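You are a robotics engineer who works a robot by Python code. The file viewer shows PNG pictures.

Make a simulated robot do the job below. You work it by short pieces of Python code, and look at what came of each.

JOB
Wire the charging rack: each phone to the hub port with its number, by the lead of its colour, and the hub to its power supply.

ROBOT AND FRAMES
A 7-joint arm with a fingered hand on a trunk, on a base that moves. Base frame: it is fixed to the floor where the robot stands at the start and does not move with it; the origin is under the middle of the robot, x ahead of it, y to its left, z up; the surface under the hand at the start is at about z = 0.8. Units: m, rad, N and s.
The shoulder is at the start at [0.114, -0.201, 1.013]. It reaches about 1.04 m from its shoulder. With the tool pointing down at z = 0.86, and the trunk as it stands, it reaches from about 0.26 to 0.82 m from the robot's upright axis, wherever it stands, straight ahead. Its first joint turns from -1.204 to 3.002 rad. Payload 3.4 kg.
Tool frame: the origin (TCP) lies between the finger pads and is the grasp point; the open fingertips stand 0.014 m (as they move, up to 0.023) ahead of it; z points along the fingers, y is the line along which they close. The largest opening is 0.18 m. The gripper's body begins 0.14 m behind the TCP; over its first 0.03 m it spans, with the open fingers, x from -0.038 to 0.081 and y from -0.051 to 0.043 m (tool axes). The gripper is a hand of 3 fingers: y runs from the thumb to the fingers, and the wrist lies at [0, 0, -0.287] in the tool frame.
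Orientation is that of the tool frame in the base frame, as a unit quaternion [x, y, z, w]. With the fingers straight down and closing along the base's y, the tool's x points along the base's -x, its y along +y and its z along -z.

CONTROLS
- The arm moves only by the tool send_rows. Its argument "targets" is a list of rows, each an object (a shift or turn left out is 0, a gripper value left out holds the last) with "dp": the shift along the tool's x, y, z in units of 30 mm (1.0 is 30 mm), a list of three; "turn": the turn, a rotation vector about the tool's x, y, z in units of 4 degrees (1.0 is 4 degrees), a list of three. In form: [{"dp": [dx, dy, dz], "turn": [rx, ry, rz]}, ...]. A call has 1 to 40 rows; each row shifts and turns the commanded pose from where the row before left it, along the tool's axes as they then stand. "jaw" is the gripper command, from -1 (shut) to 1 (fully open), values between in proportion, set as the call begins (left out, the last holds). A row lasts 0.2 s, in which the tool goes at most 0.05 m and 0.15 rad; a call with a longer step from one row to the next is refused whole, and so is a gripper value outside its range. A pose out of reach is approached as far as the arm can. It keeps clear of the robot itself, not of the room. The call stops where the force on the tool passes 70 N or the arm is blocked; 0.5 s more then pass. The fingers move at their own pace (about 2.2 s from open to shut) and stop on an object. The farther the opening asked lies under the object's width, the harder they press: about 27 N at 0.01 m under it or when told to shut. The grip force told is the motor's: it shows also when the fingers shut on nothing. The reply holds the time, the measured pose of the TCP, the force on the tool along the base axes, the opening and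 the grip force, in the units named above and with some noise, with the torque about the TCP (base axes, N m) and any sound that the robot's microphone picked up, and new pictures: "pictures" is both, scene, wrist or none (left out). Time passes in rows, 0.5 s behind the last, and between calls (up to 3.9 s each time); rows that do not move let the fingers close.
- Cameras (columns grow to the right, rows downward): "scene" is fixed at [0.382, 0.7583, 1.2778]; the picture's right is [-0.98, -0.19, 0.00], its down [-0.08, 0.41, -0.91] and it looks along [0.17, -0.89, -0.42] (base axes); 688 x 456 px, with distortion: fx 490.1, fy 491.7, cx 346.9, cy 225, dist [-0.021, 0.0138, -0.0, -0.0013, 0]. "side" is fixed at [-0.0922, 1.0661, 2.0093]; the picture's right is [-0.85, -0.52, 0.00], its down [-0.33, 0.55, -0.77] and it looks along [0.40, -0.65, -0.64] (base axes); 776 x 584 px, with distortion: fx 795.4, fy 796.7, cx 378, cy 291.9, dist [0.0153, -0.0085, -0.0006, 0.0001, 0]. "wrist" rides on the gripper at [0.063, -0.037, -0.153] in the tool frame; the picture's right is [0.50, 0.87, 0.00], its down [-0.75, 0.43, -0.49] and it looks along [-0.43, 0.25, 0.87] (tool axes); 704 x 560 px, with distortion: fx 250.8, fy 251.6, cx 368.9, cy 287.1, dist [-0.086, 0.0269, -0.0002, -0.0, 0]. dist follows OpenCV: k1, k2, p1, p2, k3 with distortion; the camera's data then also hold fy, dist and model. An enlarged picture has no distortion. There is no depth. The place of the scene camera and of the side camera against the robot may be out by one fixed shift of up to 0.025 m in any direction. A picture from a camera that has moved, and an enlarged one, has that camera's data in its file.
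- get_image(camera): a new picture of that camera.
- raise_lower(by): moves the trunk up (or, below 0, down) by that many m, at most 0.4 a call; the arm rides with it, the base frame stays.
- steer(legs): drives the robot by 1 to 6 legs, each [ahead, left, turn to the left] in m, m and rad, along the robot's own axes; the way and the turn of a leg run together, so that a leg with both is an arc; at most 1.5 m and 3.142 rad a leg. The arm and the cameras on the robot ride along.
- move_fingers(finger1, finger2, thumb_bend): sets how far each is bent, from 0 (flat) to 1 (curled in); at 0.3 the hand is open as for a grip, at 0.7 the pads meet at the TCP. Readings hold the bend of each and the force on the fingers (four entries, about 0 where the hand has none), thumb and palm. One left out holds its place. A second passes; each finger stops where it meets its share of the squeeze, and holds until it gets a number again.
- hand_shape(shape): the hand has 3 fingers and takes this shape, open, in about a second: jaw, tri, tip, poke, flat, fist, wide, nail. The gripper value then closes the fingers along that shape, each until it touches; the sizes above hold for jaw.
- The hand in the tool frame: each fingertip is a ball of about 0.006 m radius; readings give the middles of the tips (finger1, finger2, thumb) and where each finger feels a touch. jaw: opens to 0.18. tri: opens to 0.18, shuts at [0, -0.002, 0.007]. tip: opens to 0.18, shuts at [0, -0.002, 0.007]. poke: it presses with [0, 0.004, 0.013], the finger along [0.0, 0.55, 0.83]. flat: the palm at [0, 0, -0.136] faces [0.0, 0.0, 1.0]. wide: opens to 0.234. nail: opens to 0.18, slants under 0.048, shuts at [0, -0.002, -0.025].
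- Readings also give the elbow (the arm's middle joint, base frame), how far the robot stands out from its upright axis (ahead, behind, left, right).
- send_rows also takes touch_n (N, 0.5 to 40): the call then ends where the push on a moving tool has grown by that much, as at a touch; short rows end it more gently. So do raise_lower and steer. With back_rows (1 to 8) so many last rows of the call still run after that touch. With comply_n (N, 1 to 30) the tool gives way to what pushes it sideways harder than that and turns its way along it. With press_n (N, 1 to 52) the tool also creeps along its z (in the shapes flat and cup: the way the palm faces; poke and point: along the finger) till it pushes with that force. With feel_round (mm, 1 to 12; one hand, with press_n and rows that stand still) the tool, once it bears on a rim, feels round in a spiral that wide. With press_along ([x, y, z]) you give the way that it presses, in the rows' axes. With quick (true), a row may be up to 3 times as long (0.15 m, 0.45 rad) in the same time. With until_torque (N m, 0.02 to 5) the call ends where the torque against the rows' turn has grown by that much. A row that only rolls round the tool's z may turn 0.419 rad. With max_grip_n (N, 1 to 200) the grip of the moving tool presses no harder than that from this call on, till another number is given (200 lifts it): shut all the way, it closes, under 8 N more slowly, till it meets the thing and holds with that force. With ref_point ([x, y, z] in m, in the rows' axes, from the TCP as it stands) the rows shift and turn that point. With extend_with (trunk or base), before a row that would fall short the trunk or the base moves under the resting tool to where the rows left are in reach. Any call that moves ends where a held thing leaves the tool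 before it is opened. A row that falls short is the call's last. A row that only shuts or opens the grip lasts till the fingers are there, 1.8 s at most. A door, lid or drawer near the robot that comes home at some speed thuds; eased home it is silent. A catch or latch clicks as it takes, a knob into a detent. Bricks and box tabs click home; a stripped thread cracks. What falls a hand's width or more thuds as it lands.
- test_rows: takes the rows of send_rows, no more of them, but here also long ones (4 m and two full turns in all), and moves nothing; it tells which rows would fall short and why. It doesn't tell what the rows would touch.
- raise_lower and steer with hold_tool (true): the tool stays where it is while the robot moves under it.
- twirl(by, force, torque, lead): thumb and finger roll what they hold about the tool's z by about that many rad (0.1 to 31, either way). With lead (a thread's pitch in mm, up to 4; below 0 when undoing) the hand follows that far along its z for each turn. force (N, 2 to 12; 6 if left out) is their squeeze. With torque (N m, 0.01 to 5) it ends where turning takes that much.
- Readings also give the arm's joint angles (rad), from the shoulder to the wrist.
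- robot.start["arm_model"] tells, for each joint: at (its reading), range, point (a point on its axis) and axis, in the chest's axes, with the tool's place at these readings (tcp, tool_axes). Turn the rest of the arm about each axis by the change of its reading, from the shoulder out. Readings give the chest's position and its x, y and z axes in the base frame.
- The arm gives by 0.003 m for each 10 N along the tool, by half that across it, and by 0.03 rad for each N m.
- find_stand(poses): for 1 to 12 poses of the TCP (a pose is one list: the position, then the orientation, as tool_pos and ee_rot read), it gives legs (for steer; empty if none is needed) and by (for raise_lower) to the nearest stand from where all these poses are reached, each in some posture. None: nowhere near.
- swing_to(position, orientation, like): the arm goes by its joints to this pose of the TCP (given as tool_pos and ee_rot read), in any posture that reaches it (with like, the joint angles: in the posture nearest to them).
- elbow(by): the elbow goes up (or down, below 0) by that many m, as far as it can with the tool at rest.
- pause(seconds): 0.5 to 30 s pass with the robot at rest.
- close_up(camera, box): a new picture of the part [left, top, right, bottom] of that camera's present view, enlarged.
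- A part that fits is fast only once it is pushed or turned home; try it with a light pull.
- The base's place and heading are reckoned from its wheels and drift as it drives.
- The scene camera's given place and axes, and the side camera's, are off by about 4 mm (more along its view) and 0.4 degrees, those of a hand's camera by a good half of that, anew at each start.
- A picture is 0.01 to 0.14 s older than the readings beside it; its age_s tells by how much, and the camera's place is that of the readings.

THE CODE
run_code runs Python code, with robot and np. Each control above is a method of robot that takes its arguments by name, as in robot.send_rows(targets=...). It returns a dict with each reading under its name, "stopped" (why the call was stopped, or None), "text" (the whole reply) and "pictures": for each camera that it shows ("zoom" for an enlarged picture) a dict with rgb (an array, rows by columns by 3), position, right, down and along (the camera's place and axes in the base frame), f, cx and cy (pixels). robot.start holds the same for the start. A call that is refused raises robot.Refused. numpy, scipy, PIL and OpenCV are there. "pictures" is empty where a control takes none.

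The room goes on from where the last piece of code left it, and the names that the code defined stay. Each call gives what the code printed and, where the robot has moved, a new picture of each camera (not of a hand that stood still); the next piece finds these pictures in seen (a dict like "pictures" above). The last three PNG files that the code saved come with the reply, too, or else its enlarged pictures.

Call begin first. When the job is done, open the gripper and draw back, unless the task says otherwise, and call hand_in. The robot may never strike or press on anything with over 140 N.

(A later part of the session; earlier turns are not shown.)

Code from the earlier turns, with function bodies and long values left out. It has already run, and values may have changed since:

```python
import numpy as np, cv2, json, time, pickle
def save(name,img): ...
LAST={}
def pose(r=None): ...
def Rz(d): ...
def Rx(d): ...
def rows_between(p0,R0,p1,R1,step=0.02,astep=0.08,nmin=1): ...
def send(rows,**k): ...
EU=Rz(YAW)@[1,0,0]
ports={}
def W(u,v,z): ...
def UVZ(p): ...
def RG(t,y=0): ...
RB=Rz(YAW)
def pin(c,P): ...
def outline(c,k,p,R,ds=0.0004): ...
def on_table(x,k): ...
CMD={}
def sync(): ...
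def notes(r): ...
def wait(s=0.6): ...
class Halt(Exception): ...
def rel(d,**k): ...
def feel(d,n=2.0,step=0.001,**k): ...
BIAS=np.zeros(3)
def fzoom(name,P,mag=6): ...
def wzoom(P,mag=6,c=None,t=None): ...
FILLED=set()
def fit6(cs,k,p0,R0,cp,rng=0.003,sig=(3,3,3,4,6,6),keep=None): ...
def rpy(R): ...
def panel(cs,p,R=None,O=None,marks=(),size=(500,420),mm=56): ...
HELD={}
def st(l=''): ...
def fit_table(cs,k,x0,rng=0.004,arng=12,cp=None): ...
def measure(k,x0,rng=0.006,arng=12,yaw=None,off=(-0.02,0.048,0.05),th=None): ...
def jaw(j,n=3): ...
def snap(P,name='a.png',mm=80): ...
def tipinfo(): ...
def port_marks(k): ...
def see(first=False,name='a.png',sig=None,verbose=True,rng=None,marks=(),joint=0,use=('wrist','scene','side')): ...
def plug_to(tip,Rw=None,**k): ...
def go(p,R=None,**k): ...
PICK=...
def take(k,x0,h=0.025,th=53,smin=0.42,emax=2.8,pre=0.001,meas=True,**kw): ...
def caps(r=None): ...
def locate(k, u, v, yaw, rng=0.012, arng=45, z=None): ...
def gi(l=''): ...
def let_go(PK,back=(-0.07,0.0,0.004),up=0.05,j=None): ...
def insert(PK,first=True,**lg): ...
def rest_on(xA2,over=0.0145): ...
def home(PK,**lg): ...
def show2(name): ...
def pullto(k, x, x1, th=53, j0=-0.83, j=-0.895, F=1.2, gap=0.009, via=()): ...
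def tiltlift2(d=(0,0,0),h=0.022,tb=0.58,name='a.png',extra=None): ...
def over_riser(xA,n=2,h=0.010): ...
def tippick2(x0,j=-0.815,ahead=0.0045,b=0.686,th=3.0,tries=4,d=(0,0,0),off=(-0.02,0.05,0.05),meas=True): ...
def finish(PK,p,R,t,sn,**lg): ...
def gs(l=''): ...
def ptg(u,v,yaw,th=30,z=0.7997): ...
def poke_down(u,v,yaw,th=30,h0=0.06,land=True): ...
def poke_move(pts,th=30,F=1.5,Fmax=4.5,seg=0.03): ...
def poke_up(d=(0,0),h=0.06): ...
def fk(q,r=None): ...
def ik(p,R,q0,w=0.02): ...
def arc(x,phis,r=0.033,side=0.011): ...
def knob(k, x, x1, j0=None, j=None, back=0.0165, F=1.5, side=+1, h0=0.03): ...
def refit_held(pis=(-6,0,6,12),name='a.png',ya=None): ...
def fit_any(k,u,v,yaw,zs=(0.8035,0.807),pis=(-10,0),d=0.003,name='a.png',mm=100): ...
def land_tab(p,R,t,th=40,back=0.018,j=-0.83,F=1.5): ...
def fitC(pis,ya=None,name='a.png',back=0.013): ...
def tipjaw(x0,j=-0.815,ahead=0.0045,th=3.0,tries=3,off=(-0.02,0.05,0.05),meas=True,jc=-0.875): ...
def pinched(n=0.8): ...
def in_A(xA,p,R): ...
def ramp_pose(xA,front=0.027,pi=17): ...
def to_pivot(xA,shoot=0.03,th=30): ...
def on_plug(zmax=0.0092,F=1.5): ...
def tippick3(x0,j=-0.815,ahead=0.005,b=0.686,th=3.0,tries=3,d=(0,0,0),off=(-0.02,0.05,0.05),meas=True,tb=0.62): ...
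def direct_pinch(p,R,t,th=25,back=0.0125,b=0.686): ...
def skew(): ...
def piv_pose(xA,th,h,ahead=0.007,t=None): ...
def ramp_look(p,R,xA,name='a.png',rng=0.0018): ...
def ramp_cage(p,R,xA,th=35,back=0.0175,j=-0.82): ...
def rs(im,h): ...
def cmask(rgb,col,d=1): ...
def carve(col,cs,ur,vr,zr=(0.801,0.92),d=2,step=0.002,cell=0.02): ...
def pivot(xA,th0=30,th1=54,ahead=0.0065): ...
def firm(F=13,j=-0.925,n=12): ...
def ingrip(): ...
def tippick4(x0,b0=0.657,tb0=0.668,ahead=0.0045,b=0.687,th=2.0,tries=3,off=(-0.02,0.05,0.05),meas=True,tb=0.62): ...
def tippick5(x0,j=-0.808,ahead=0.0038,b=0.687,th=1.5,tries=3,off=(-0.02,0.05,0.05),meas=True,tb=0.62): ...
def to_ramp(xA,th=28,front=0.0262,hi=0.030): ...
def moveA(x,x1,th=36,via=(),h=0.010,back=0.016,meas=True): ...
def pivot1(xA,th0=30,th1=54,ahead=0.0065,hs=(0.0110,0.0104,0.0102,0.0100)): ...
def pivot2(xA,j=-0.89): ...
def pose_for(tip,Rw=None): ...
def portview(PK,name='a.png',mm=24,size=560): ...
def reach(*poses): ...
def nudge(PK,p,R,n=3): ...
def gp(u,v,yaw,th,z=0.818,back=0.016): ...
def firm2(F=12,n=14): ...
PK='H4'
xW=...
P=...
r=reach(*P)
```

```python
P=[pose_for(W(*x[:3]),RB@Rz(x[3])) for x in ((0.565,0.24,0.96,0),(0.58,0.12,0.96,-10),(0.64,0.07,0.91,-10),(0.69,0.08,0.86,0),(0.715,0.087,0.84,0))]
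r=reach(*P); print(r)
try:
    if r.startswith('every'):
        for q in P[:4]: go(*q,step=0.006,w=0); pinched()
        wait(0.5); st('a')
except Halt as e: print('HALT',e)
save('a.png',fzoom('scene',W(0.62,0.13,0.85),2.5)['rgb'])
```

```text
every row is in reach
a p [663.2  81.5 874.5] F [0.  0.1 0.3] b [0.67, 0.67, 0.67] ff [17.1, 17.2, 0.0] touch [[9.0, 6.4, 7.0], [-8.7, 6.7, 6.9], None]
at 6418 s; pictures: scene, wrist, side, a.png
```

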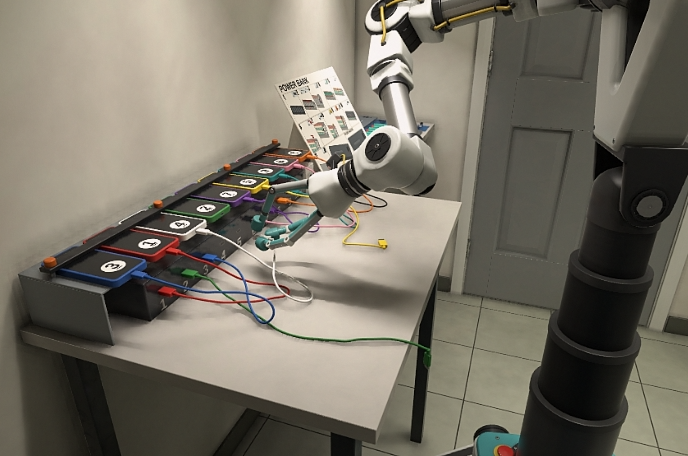

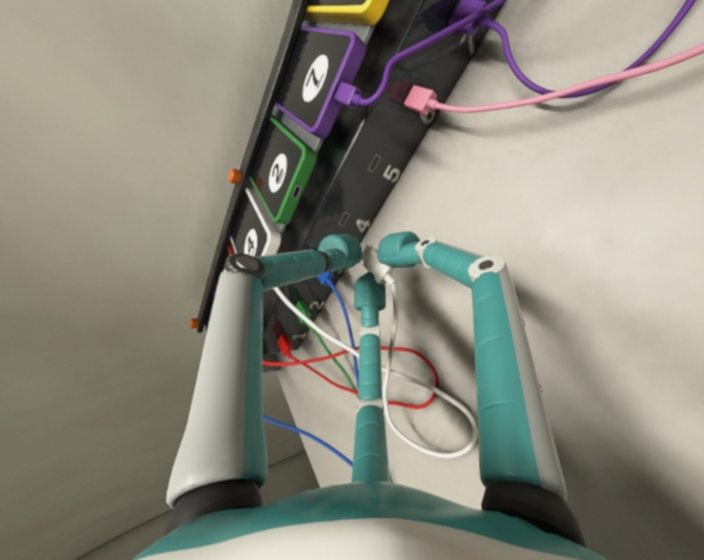

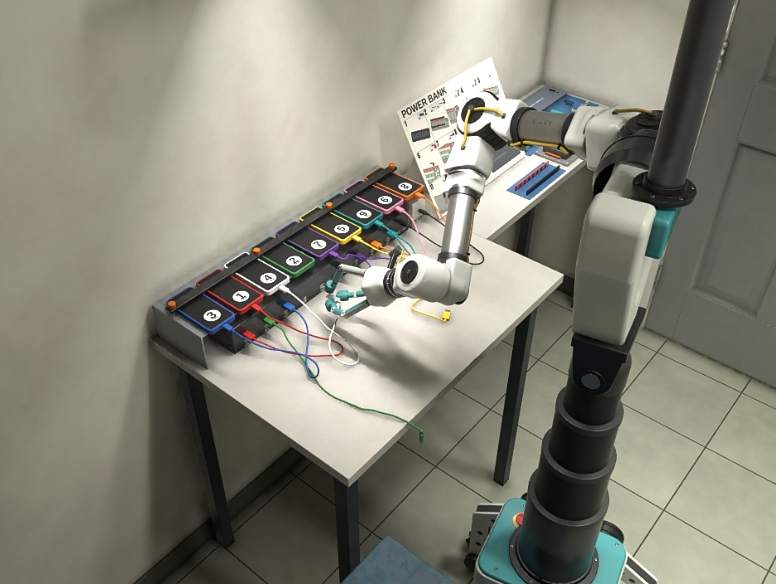

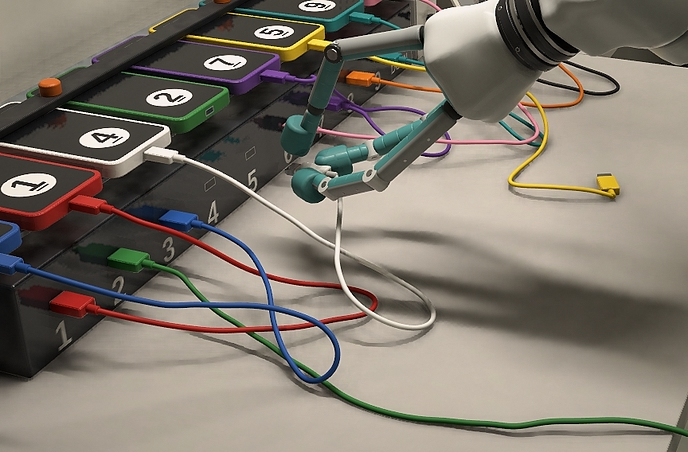

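```python
try:
    plug_to(ports[PK]-0.04*EU,step=0.006); pinched(); gs('near')
    p,R,tip=see(True,marks=[port_marks(PK)],rng=0.003); ingrip()
    out=insert(PK,first=False,back=(-0.05,-0.01,0.02),up=0.05)
except Halt as e: print('HALT',e)
```

```text
near x [ 10.2 -11.1] y [  6.3   6.1 -13. ] ff [17.5, 17.5, 0.0] w 0.0127 touch [[7.5, 6.7, 7.0], [-7.9, 6.0, 7.4], None]
  t [0.7 0.9 0.9] 2 tip [719.03  88.53 840.69] rpy [-0.6  1.7 -0. ] slip [-1.   0.5 -1.1] [0.36, 0.54, 0.46]
  grip [-15.5  -0.9   4.1] 55.4
  t [0.1 1.2 1.5] 2 tip [747.53  87.44 840.  ] rpy [ 1.  -0.4 -0. ] slip [ 0.6 -0.1 -1.3] [0.38, 0.49, 0.47]
  approach [-4.33  0.29 -0.05] tries 2
  t [1.1 0.4 0.3] 2 tip [754.01  86.31 839.66] rpy [ 0.1 -0.5 -0.2] slip [-1.3 -0.3  1.6] [0.42, 0.48, 0.47]
  before [-4.7  -0.89  0.36]
  approach [-3.03 -0.08 -0.41] tries 3
  creep [(-3.3, 0.1, -0.2, 0.4), (-1.2, -1.4, -0.0, -0.5), (0.9, -0.8, 0.6, 0.4), (0.6, 0.9, 0.1, -0.9), (1.6, 1.6, -0.2, -2.6), (2.8, -0.2, -0.6, -4.5)]
  crept p [734.   86.5 851.9] F [-4.5 -1.2  0.3] b [0.67, 0.67, 0.67] ff [20.0, 18.2, 0.0] touch [[8.1, 6.8, 7.2], [-7.4, 6.6, 7.9], None]
  in H4 front [-6.72  0.7   0.02] rpy [ 0.3  1.1 -1.3] [0.48, 0.53, 0.53] t [1.7 0.9 0.1]
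  push [(-6.6, -4.6, 0.0), (-4.5, -8.0, 0.0), (-3.0, -9.8, 0.4), (-2.8, -11.1, 0.9), (-1.8, -14.0, 2.5), (-1.5, -15.3, 7.9)] no snap
  end p [739.   86.1 853.3] F [-16.3  -1.8   2.8] b [0.67, 0.67, 0.67] ff [19.6, 17.9, 9.4] touch [[7.8, 6.0, 6.8], [-8.7, 6.9, 7.0], [0.4, -11.4, 13.8]]
  in H4 front [-1.11  0.09 -0.27] rpy [-0.2  4.1 -1.7] [0.44, 0.55, 0.46] t [1.  0.5 0.9]
  opened p [732.7  88.9 850.2] F [-4.1 -0.8 -1.2] b [0.75, 0.72, 0.65] ff [0.1, 0.1, 6.4] touch [None, None, [2.3, -20.7, 15.5]]
  astride [11.5 -1.8  4.4]
  narrowed x [ 10.  -10.1] h [40.9 40.8] p [736.4  84.5 849. ] F [-0.4  0.1 -0.1] b [0.68, 0.68, 0.68] ff [0.1, 0.1, 0.1] touch []
  push (u,v,z,F,x) [(-17.1, -3.4, 1.9, -0.1, 10.1)] SNAP
  end p [738.   83.2 848.7] F [-0.1 -0.2  0.1] b [0.68, 0.68, 0.68] ff [0.0, 0.1, 0.0] touch []
  open p [736.9  84.1 849.1] F [-1.3 -0.1 -0.4] b [0.66, 0.66, 0.66] ff [0.1, 0.0, 2.4] touch [None, None, [-0.3, -15.9, 14.4]]
  in H4 front [-0.02  0.11 -0.3 ] rpy [-0.3  1.2 -4.9] [0.26, 0.23, 0.12] t [1.1 0.8 1. ]
  SEATED H4
at 6466 s; pictures: scene, wrist, side, a.png
```

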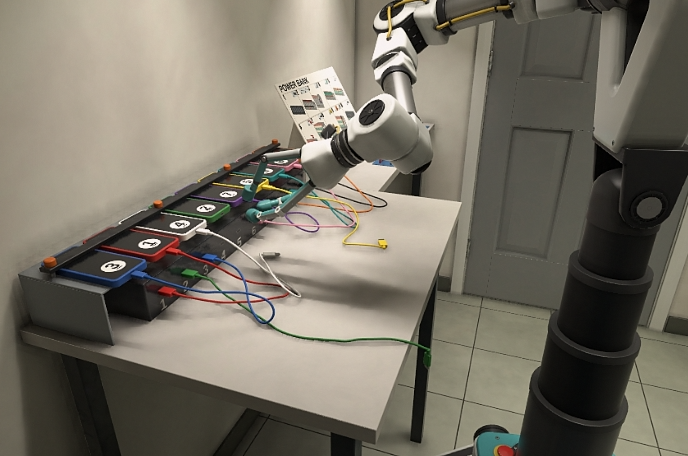

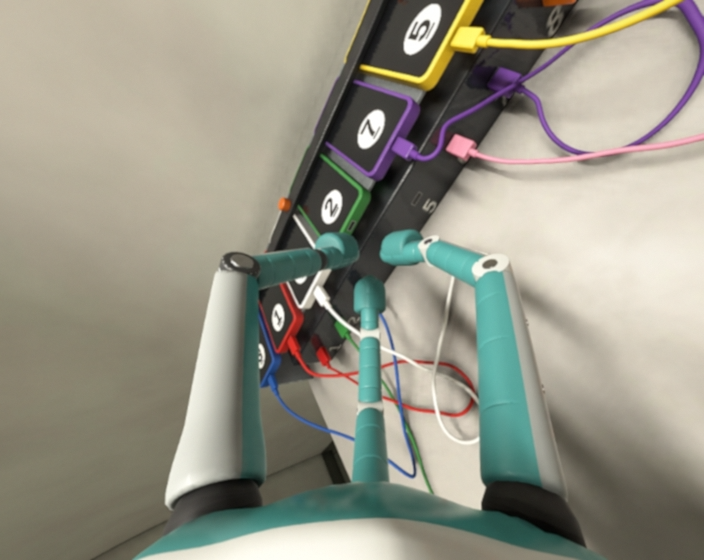

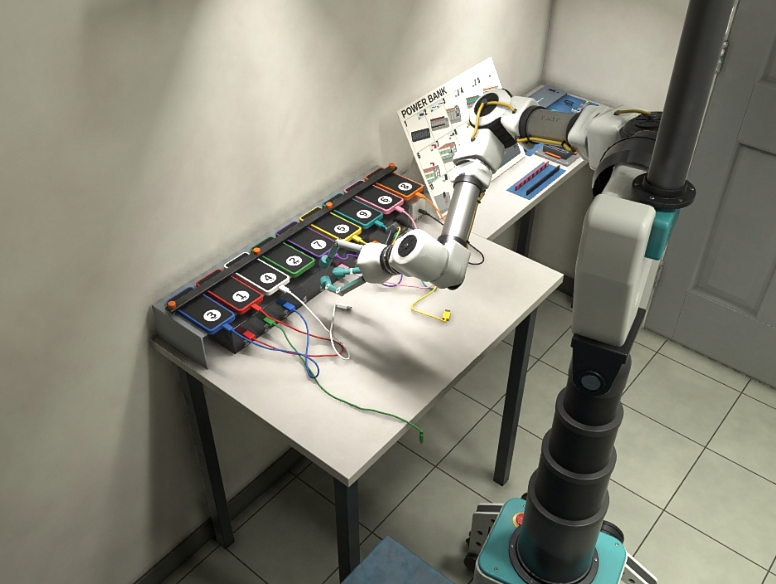

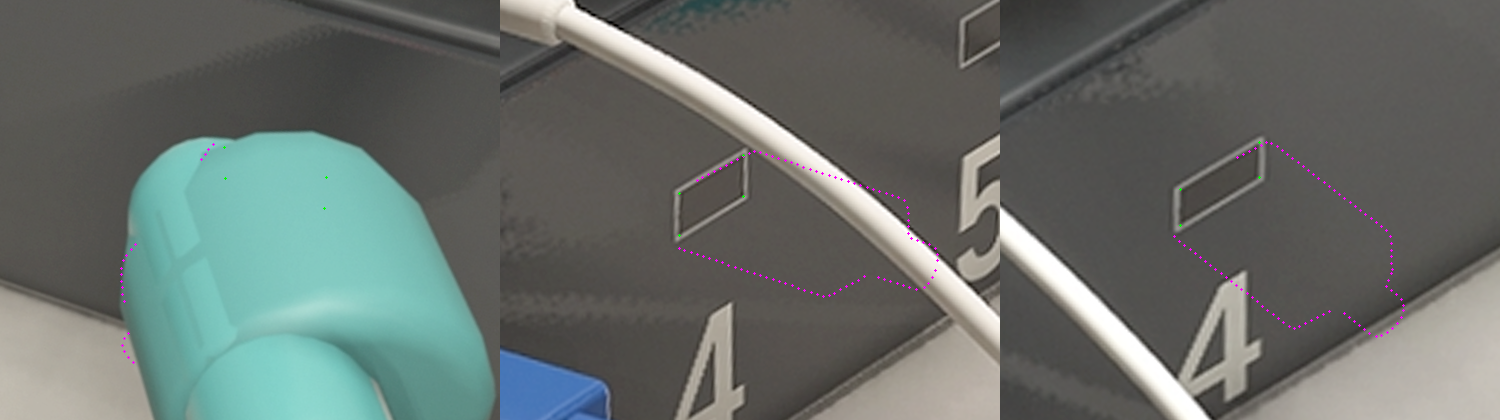

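```python
FILLED.discard('H4'); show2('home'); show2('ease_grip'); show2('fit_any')
go(W(0.66,0.11,0.93),RG(35,-20),step=0.012)
g=W(0.665,0.045,0.805); cs=[wzoom(g,5),fzoom('scene',g),fzoom('side',g)]
snap(g,'a.png',110)
```

```text
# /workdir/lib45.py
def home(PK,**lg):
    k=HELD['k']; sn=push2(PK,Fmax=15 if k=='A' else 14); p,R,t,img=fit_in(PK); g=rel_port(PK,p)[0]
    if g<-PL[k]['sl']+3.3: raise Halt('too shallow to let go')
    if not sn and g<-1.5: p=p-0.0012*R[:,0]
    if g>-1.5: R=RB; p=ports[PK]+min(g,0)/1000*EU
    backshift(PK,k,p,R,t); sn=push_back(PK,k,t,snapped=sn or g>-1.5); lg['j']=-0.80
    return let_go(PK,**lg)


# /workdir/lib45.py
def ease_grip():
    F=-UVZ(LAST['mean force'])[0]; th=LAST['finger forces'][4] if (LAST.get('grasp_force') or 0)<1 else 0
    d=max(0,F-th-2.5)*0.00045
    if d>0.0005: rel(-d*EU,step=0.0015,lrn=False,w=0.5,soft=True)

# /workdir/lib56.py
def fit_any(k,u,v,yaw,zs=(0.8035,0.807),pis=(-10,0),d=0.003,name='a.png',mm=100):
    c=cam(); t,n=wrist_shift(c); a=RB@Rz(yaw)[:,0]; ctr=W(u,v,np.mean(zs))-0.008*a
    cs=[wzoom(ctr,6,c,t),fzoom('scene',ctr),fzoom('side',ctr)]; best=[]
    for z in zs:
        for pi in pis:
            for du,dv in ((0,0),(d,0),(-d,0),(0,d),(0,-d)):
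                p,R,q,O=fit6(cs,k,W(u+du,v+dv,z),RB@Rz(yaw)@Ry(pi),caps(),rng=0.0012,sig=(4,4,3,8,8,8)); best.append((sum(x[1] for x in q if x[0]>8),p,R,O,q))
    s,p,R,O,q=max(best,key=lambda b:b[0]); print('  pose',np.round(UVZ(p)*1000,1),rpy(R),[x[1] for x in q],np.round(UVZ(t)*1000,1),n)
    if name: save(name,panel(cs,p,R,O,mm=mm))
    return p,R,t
at 6469 s; pictures: scene, wrist, side, a.png
```

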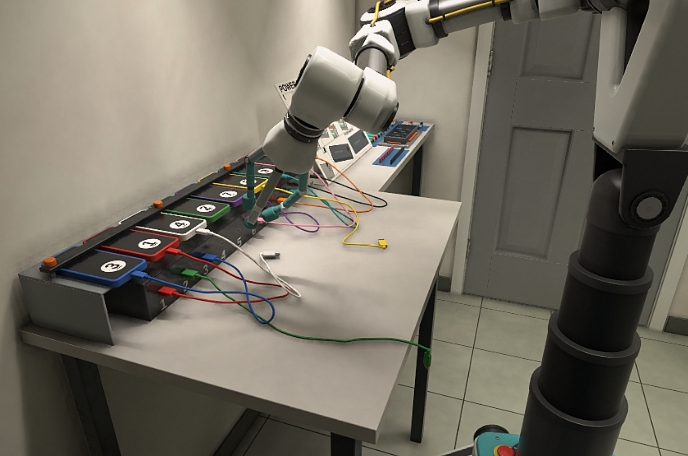

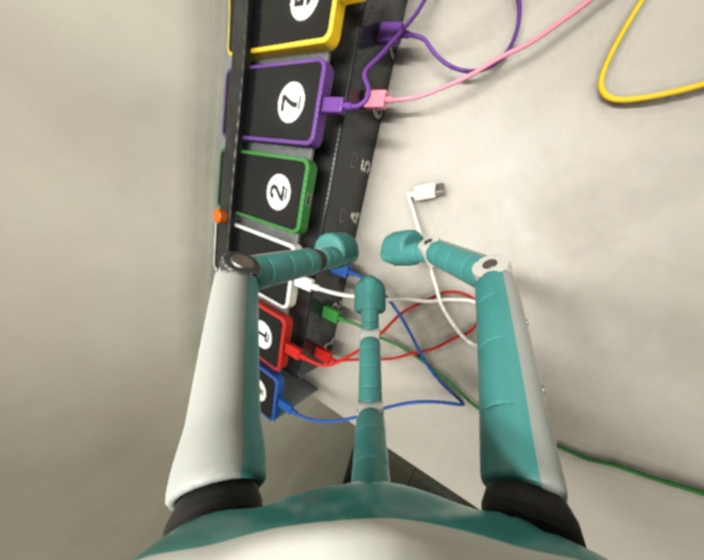

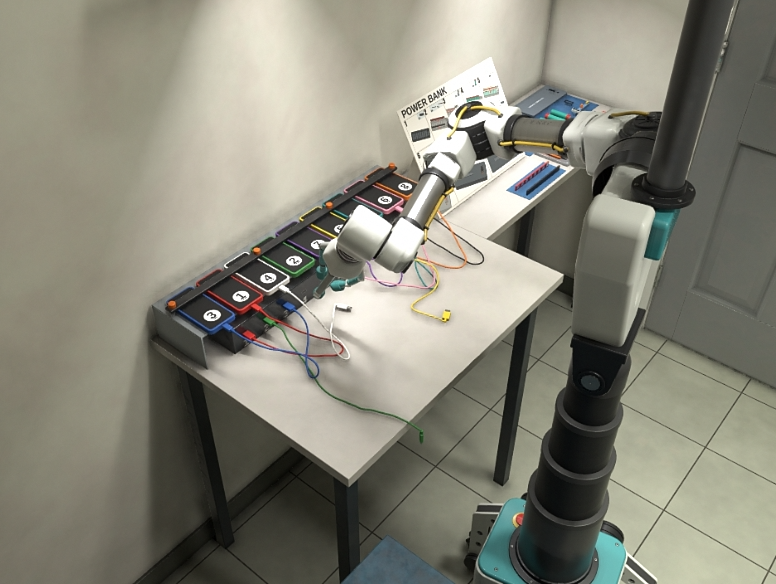

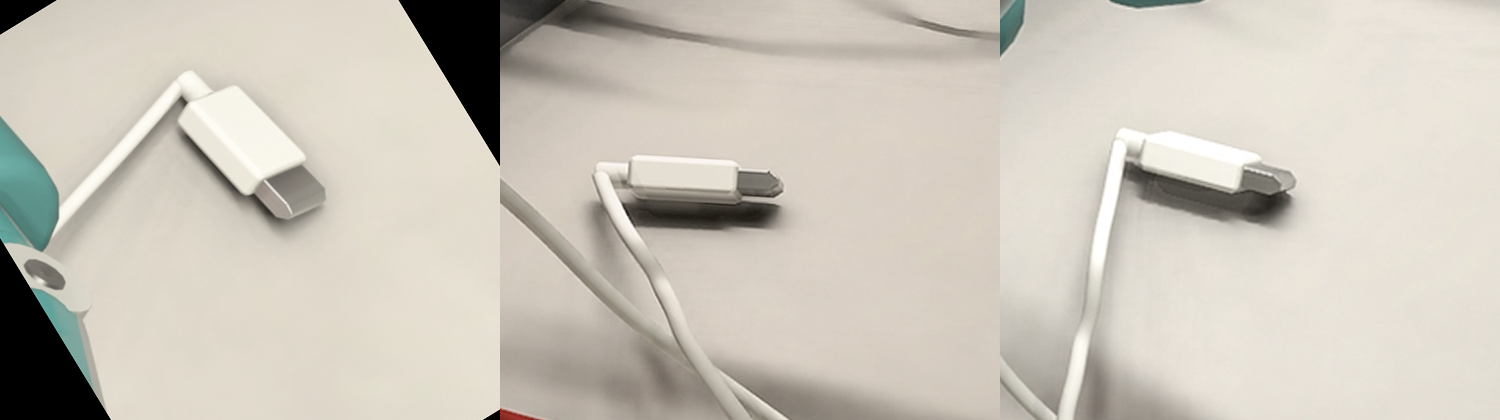

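```python
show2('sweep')
best=[]
for yaw in (-165,-150):
  for ro in (-35,35):
    for du,dv in ((0,0),(0.005,0),(-0.005,0),(0,0.005),(0,-0.005)):
        p,R,q,O=fit6(cs,'A',W(0.662+du,0.04+dv,0.807),RB@Rz(yaw)@Rx(ro),caps(),rng=0.003,sig=(5,5,3,10,8,10)); best.append((sum(x[1] for x in q),p,R,O,q))
s,p,R,O,q=max(best,key=lambda b:b[0]); print(np.round(UVZ(p)*1000,1),rpy(R),q); save('a.png',panel(cs,p,R,O,mm=100))
```

```text
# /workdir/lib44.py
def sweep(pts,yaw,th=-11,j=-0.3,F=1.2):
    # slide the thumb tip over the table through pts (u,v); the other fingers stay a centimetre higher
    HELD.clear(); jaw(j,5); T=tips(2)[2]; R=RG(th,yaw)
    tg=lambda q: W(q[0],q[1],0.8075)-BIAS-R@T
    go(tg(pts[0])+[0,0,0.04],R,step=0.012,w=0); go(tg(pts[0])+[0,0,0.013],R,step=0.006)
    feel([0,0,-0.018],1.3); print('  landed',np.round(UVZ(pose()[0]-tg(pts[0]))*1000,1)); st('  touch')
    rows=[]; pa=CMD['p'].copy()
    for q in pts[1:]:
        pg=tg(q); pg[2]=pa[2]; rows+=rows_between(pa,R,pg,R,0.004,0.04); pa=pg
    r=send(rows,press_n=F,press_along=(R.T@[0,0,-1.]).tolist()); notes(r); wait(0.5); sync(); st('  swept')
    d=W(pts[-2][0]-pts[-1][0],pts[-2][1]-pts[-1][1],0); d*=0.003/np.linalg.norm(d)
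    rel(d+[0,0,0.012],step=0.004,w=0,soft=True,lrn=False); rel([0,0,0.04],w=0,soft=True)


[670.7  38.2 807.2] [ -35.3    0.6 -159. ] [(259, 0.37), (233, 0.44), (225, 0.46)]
at 6469 s; pictures: a.png
```

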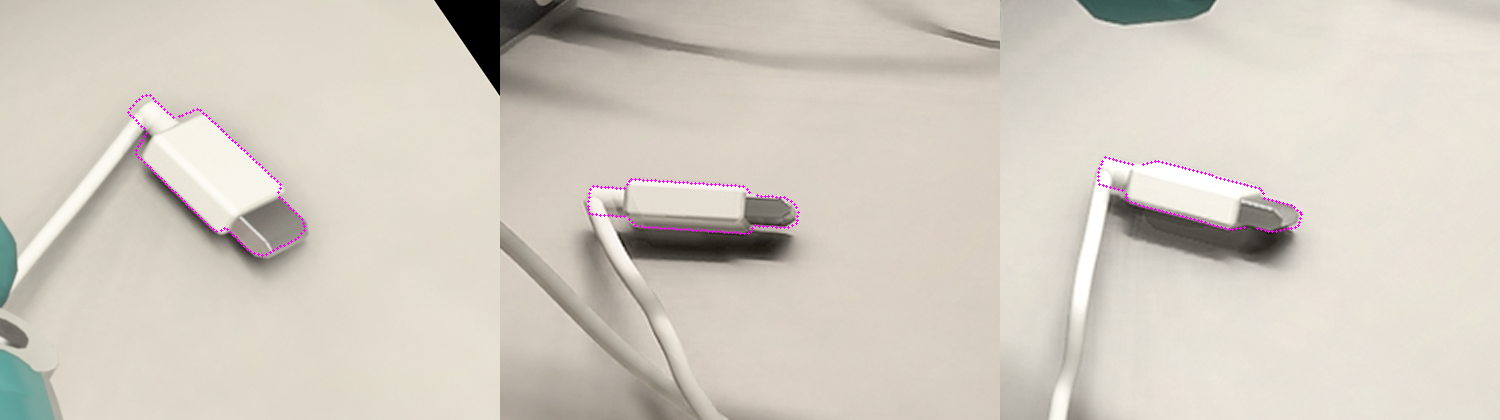

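```python
def mark(cs,pts,name='a.png',ctr=None,mm=110):
    out=[]
    for c in cs:
        im=c['rgb'].copy()
        for P in pts:
            q=pin(c,np.atleast_2d(P))[0][0]; cv2.circle(im,(int(q[0]),int(q[1])),3,(255,0,255),-1)
        q,d=pin(c,np.atleast_2d(ctr)); h=int(mm/2000*c['f']/d[0]); x,y=map(int,q[0])
        im=cv2.copyMakeBorder(im,h,h,h,h,cv2.BORDER_CONSTANT)[y:y+2*h,x:x+2*h]; out.append(cv2.resize(im,(500,500)))
    save(name,np.hstack(out))
T0=p-0.0325*R[:,0]; print(np.round(UVZ(T0)*1000,1))
g=W(0.67,0.075,0.81); cs=[wzoom(g,4),fzoom('scene',g),fzoom('side',g)]
pts=[T0+s*(RB@Rz(122)[:,0]+[0,0,0.1]) for s in (0,0.01,0.02,0.03,0.04,0.05)]
mark(cs,pts,ctr=g,mm=130)
```

```text
[701.1  49.8 807.5]
at 6469 s; pictures: a.png
```

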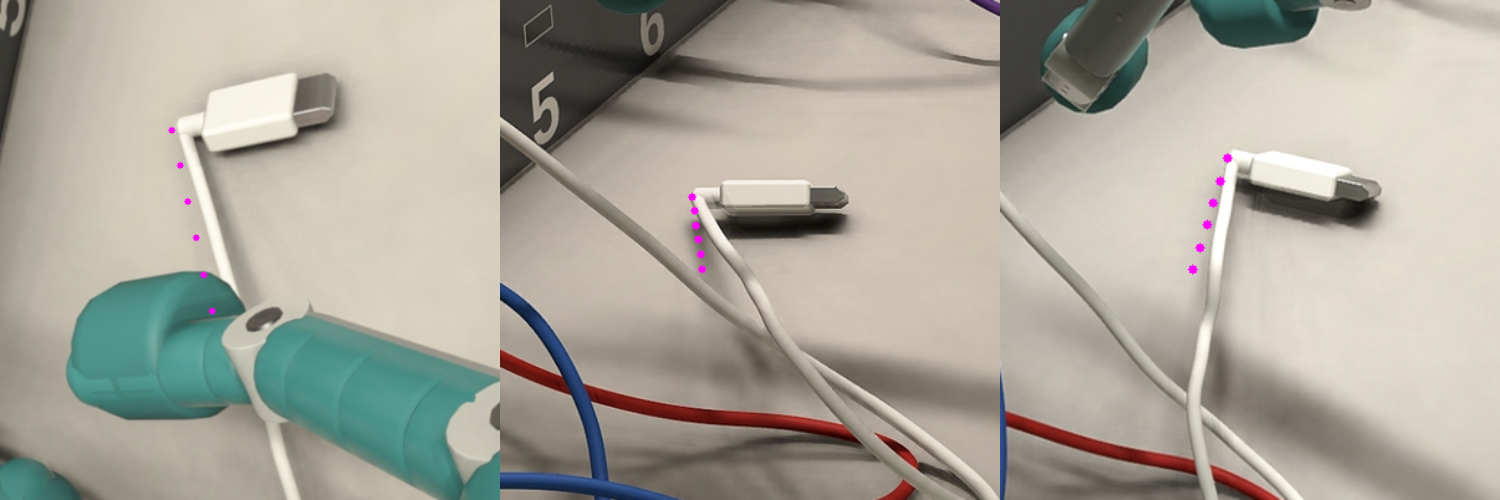

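```python
src='''
def straddle(u,v,yaw,path,th=45,j0=-0.82,j=-0.895,F=1.0,h0=0.04):
    # straddle a lead lying on the table and draw it sideways along path [(u,v,yaw),..]
    HELD.clear(); jaw(j0); G=np.array([0,0.0062,0.007])
    def tg(x): R=RG(th,x[2]); return W(x[0],x[1],0.807)-BIAS-R@G,R
    pg,R=tg((u,v,yaw)); go(pg+[0,0,h0],R,step=0.012,w=0); go(pg+[0,0,0.016],R,step=0.006,touch_n=3)
    feel([0,0,-0.02],1.5); print('  astride',np.round(UVZ(pose()[0]-pg)*1000,1),tipinfo()); jaw(j,3); st('  narrowed')
    rows=[]; pa,Ra=CMD['p'].copy(),CMD['R']
    for y in path:
        pg,R=tg(y); pg[2]=pa[2]; rows=rows+rows_between(pa,Ra,pg,R,0.004,0.05); pa,Ra=pg,R
    for i in range(0,len(rows),38):
        r=send(rows[i:i+38],press_n=F,press_along=(pose()[1].T@[0,0,-1.]).tolist()); notes(r)
    wait(0.5); sync(); st('  drawn '+tipinfo())
    jaw(j0,3); rel([0,0,0.012],step=0.004,w=0,soft=True,lrn=False); rel([0,0,0.04],w=0,soft=True)
'''
open('/workdir/lib75.py','w').write(src); exec(src)
try:
    straddle(0.6756,0.075,-48,[(0.64,0.075,-40),(0.595,0.05,-25)])
    go(W(0.61,0.09,0.90),RG(35,-25),step=0.012)
except Halt as e: print('HALT',e)
g=W(0.635,0.04,0.805); snap(g,'a.png',140)
```

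```text
astride [ 1.8 -0.5  1. ] x [ 12.4 -12.1] h [7.1 6.8]
  narrowed p [678.5  74.6 816. ] F [-0.1  0.   0.6] b [0.68, 0.68, 0.67] ff [0.0, 0.0, 0.0] touch []
  drawn x [ 8.9 -8.6] h [6.3 7.2] p [595.2  49.4 815.2] F [ 0.3 -0.1  0.5] b [0.68, 0.68, 0.67] ff [0.0, 0.8, 0.0] touch [None, [-7.0, 8.5, 14.8], None]
at 6492 s; pictures: scene, wrist, side, a.png
```

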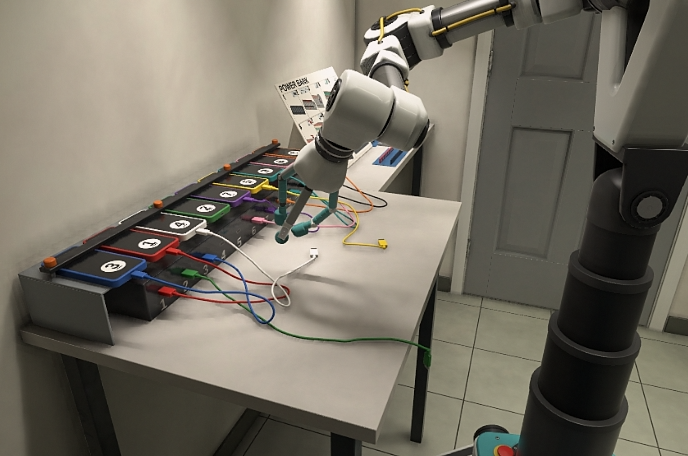

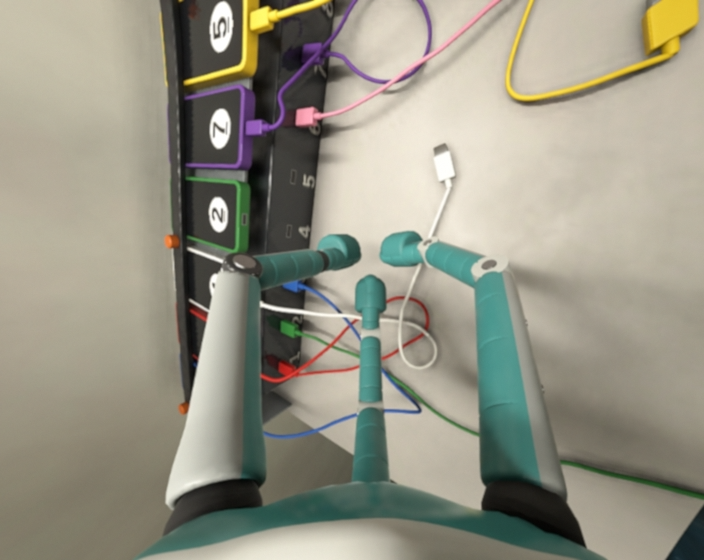

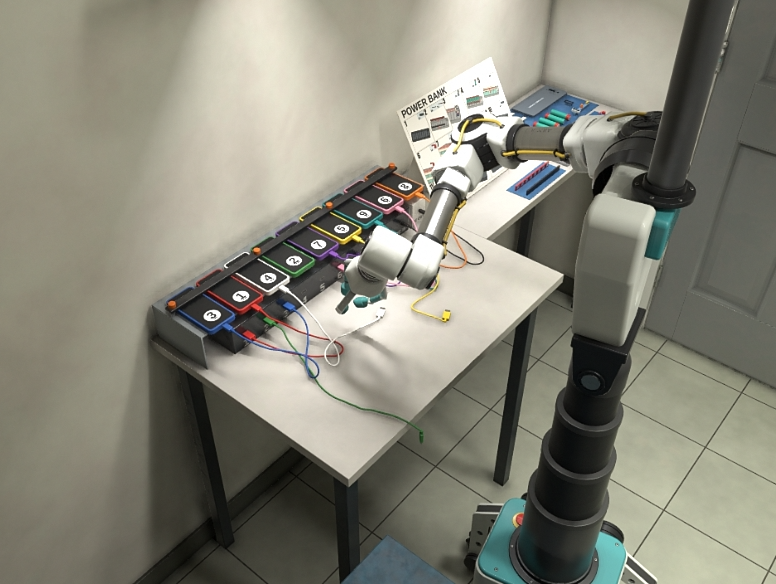

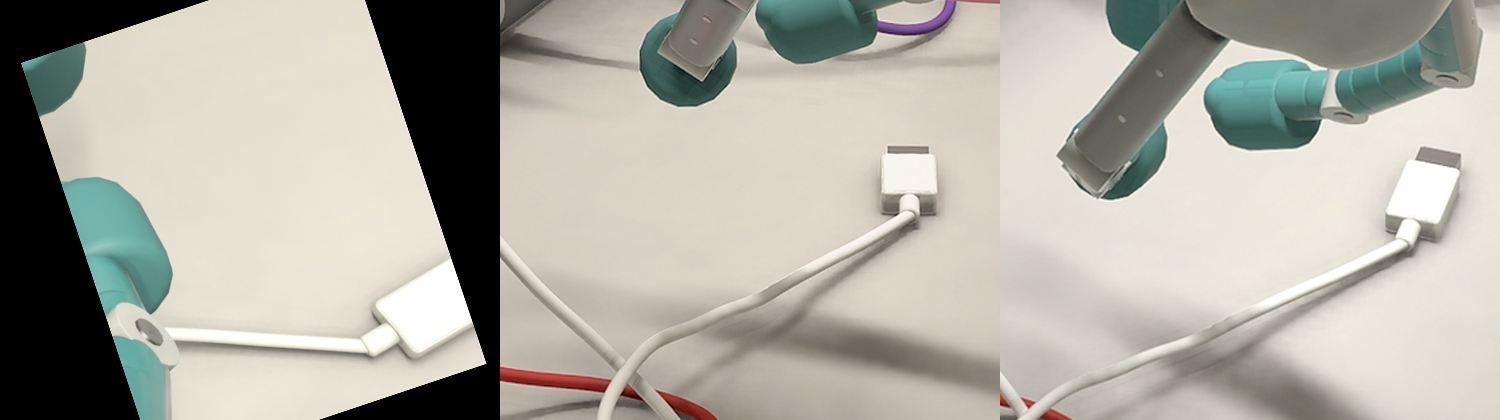

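```python
try:
    xW,s=locate('A',0.617,-0.012,-65,0.018,20)
    xW,s,im=measure('A',xW,th=53,off=(-0.025,0.04,0.055))
    if s>0.42:
        out=take('A',xW,back=0.0185,meas=False); ingrip(); gs('held'); print(LAST['joint angles'])
except Halt as e: print('HALT',e)
```

```text
locate A [607.   -9.1 -64.9] 0.41
fit A [606.7  -8.7 -65.2] 0.48
  landed [-0.9 -1.6  0.9] x [ 12.6 -13.6] h [7.9 7.9]
  touch p [596.6   9.4 817.9] F [0.4 0.2 3.4] b [0.66, 0.66, 0.65] ff [2.6, 2.2, 0.0] touch [[10.2, 9.9, 12.0], [-12.4, 10.6, 11.1], None]
!! stopped in row 4: the held thing left the tool; the commanded pose is now the measured one
  sq x [ 11.5 -11.2] h [10.  10.6] p [597.5   7.8 815.3] F [-0.1 -0.   1.1] b [0.68, 0.68, 0.68] ff [7.1, 7.2, 0.5] touch [[8.1, 2.5, 6.4], [-8.0, 2.1, 6.2], [-0.6, -0.3, 7.1]]
!! stopped in row 5: the held thing left the tool; the commanded pose is now the measured one
STOPPED: stopped in row 5: the held thing left the tool; the commanded pose is now the measured one
!! stopped in row 2: the held thing left the tool; the commanded pose is now the measured one
STOPPED: stopped in row 2: the held thing left the tool; the commanded pose is now the measured one
!! stopped in row 4: the held thing left the tool; the commanded pose is now the measured one
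STOPPED: stopped in row 4: the held thing left the tool; the commanded pose is now the measured one
  lifted p [600.1   8.5 842.9] F [ 0.2  0.  -0.1] b [0.68, 0.68, 0.68] ff [6.9, 6.8, 0.3] touch [[8.3, 1.3, 5.4], [-8.3, 1.3, 6.0], None]
  t [0.1 1.3 0.4] 1 tip [614.95 -21.05 835.93] rpy [ -0.2   2.7 -63.2] slip [ 1.6 -0.3  0.9] [0.22, 0, 0]
  grip in plug frame [-20.8   1.    1.4]
  grip [-20.8   1.    1.4] 55.7
held x [ 11.7 -11.2] y [ 1.   1.3 -5. ] ff [6.7, 6.8, 0.2] w 0.0154 touch [[8.1, 0.7, 5.6], [-8.2, 0.3, 6.3], None]
[1.388, 0.068, -2.203, 1.625, 1.222, -1.88, -0.075]
at 6516 s; pictures: scene, wrist, side, a.png
```

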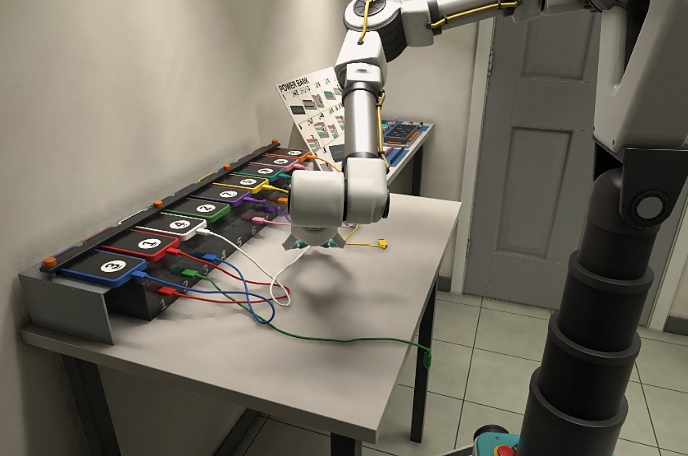

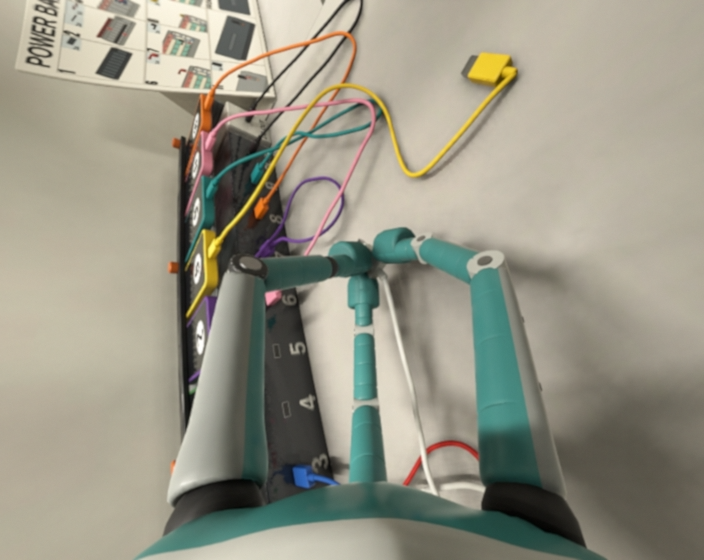

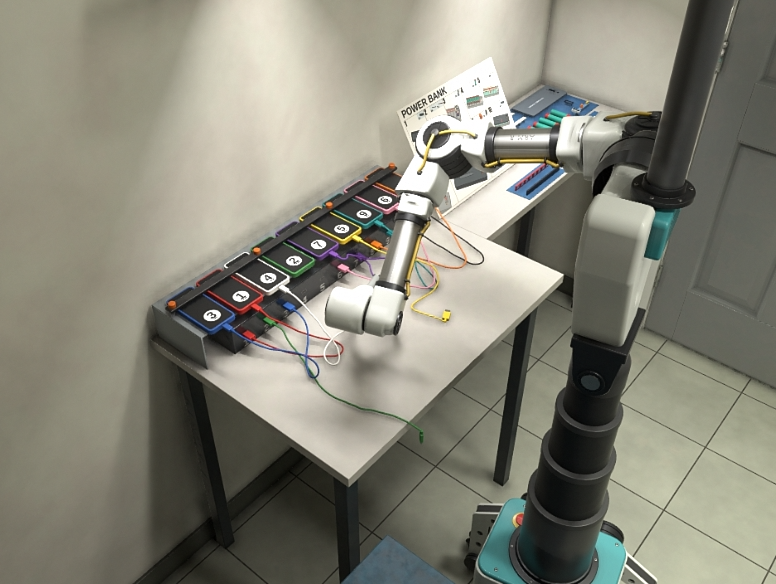

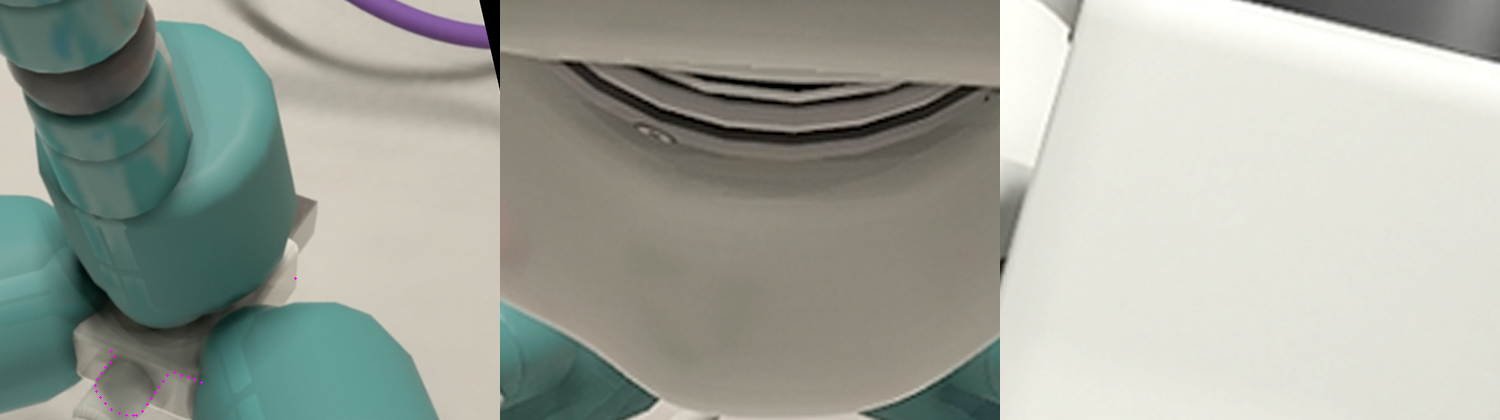

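```python
print(PICK)
try:
    plug_to(W(0.635,0.0,0.822),RB@Rz(-30),step=0.006,w=0); gs('a')
    plug_to(W(0.66,0.03,0.822),RB@Rz(-5),step=0.006); gs('b')
    p,R,tip=see(True,rng=0.0036,sig=(3,2,3,6,8,6)); ingrip()
except Halt as e: print('HALT',e)
```

```text
{'A': {'j': -0.795, 'sq': -0.86, 'back': 0.0195}, 'C': {'j': -0.84, 'sq': -0.895, 'back': 0.0175}, 'D': {'j': -0.862, 'sq': -0.935, 'back': 0.0195}}
a x [ 12.3 -12. ] y [ 2.4  2.2 -5.8] ff [5.0, 5.1, 0.0] w 0.0124 touch [[7.6, 1.6, 6.9], [-8.0, 1.7, 6.5], None]
!! stopped in row 1: the held thing left the tool; the commanded pose is now the measured one
STOPPED: stopped in row 1: the held thing left the tool; the commanded pose is now the measured one
b x [ 11.4 -12.4] y [  5.8   7.3 -11.4] ff [5.9, 5.9, 0.1] w 0.0134 touch [[8.7, 6.1, 6.8], [-8.2, 7.4, 8.5], None]
  t [1.6 0.5 1.2] 2 tip [665.67  27.84 818.36] rpy [-6.6  1.2 -5.5] slip [ 3.  -0.1 -4.2] [0.15, 0.17, 0.18]
  grip [-23.8   0.9   5.2] 57.0
at 6523 s; pictures: scene, wrist, side, a.png
```

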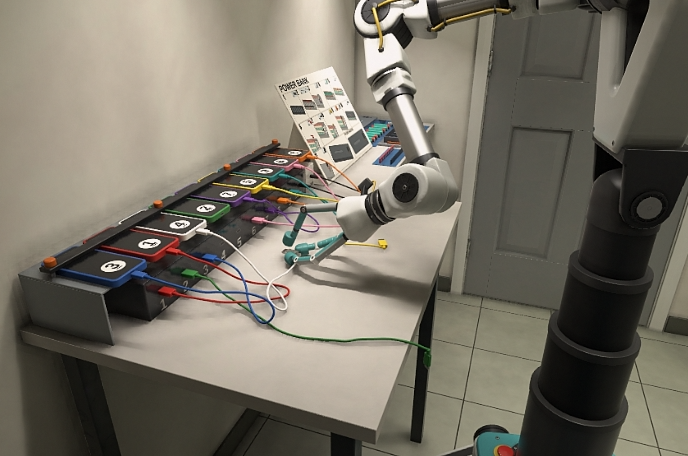

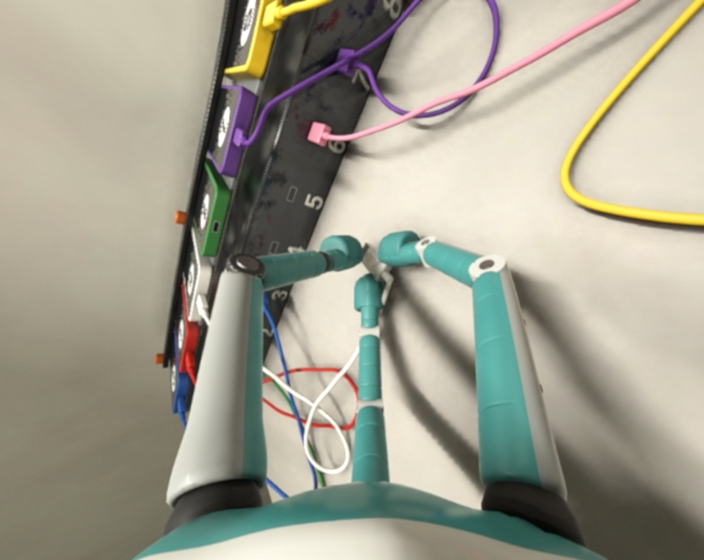

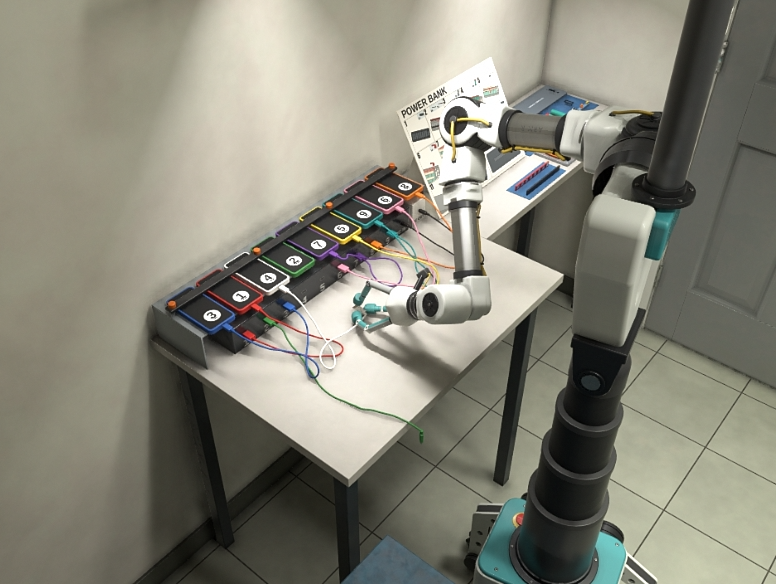

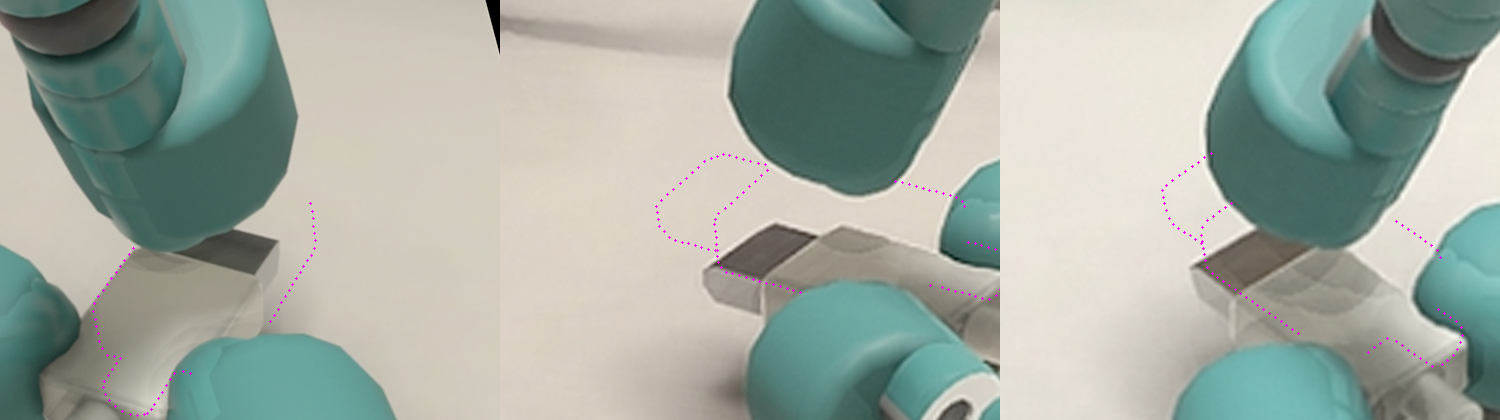

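```python
wait(3); gs('now')
HELD['G']=np.array([0,0.0065,0.0073]); HELD['R']=pose()[1].T@RB@Rz(-5); HELD['p']=HELD['G']+HELD['R']@[0.018,0,-0.004]
p,R,tip=see(True,rng=0.0036,sig=(3,2,3,6,8,6)); ingrip()
```

```text
now x [ 12.  -11.7] y [  7.1   6.  -11.4] ff [8.4, 8.5, 0.1] w 0.0127 touch [[8.6, 6.3, 8.7], [-7.7, 5.5, 7.1], None]
  t [ 1.1 -1.3  1. ] 2 tip [658.01  30.15 813.55] rpy [ 3.6  1.5 -7. ] slip [ 0.9  1.6 -2.2] [0.4, 0.54, 0.48]
  grip [-19.   -2.    5.7] 57.3
at 6526 s; pictures: scene, wrist, side, a.png
```

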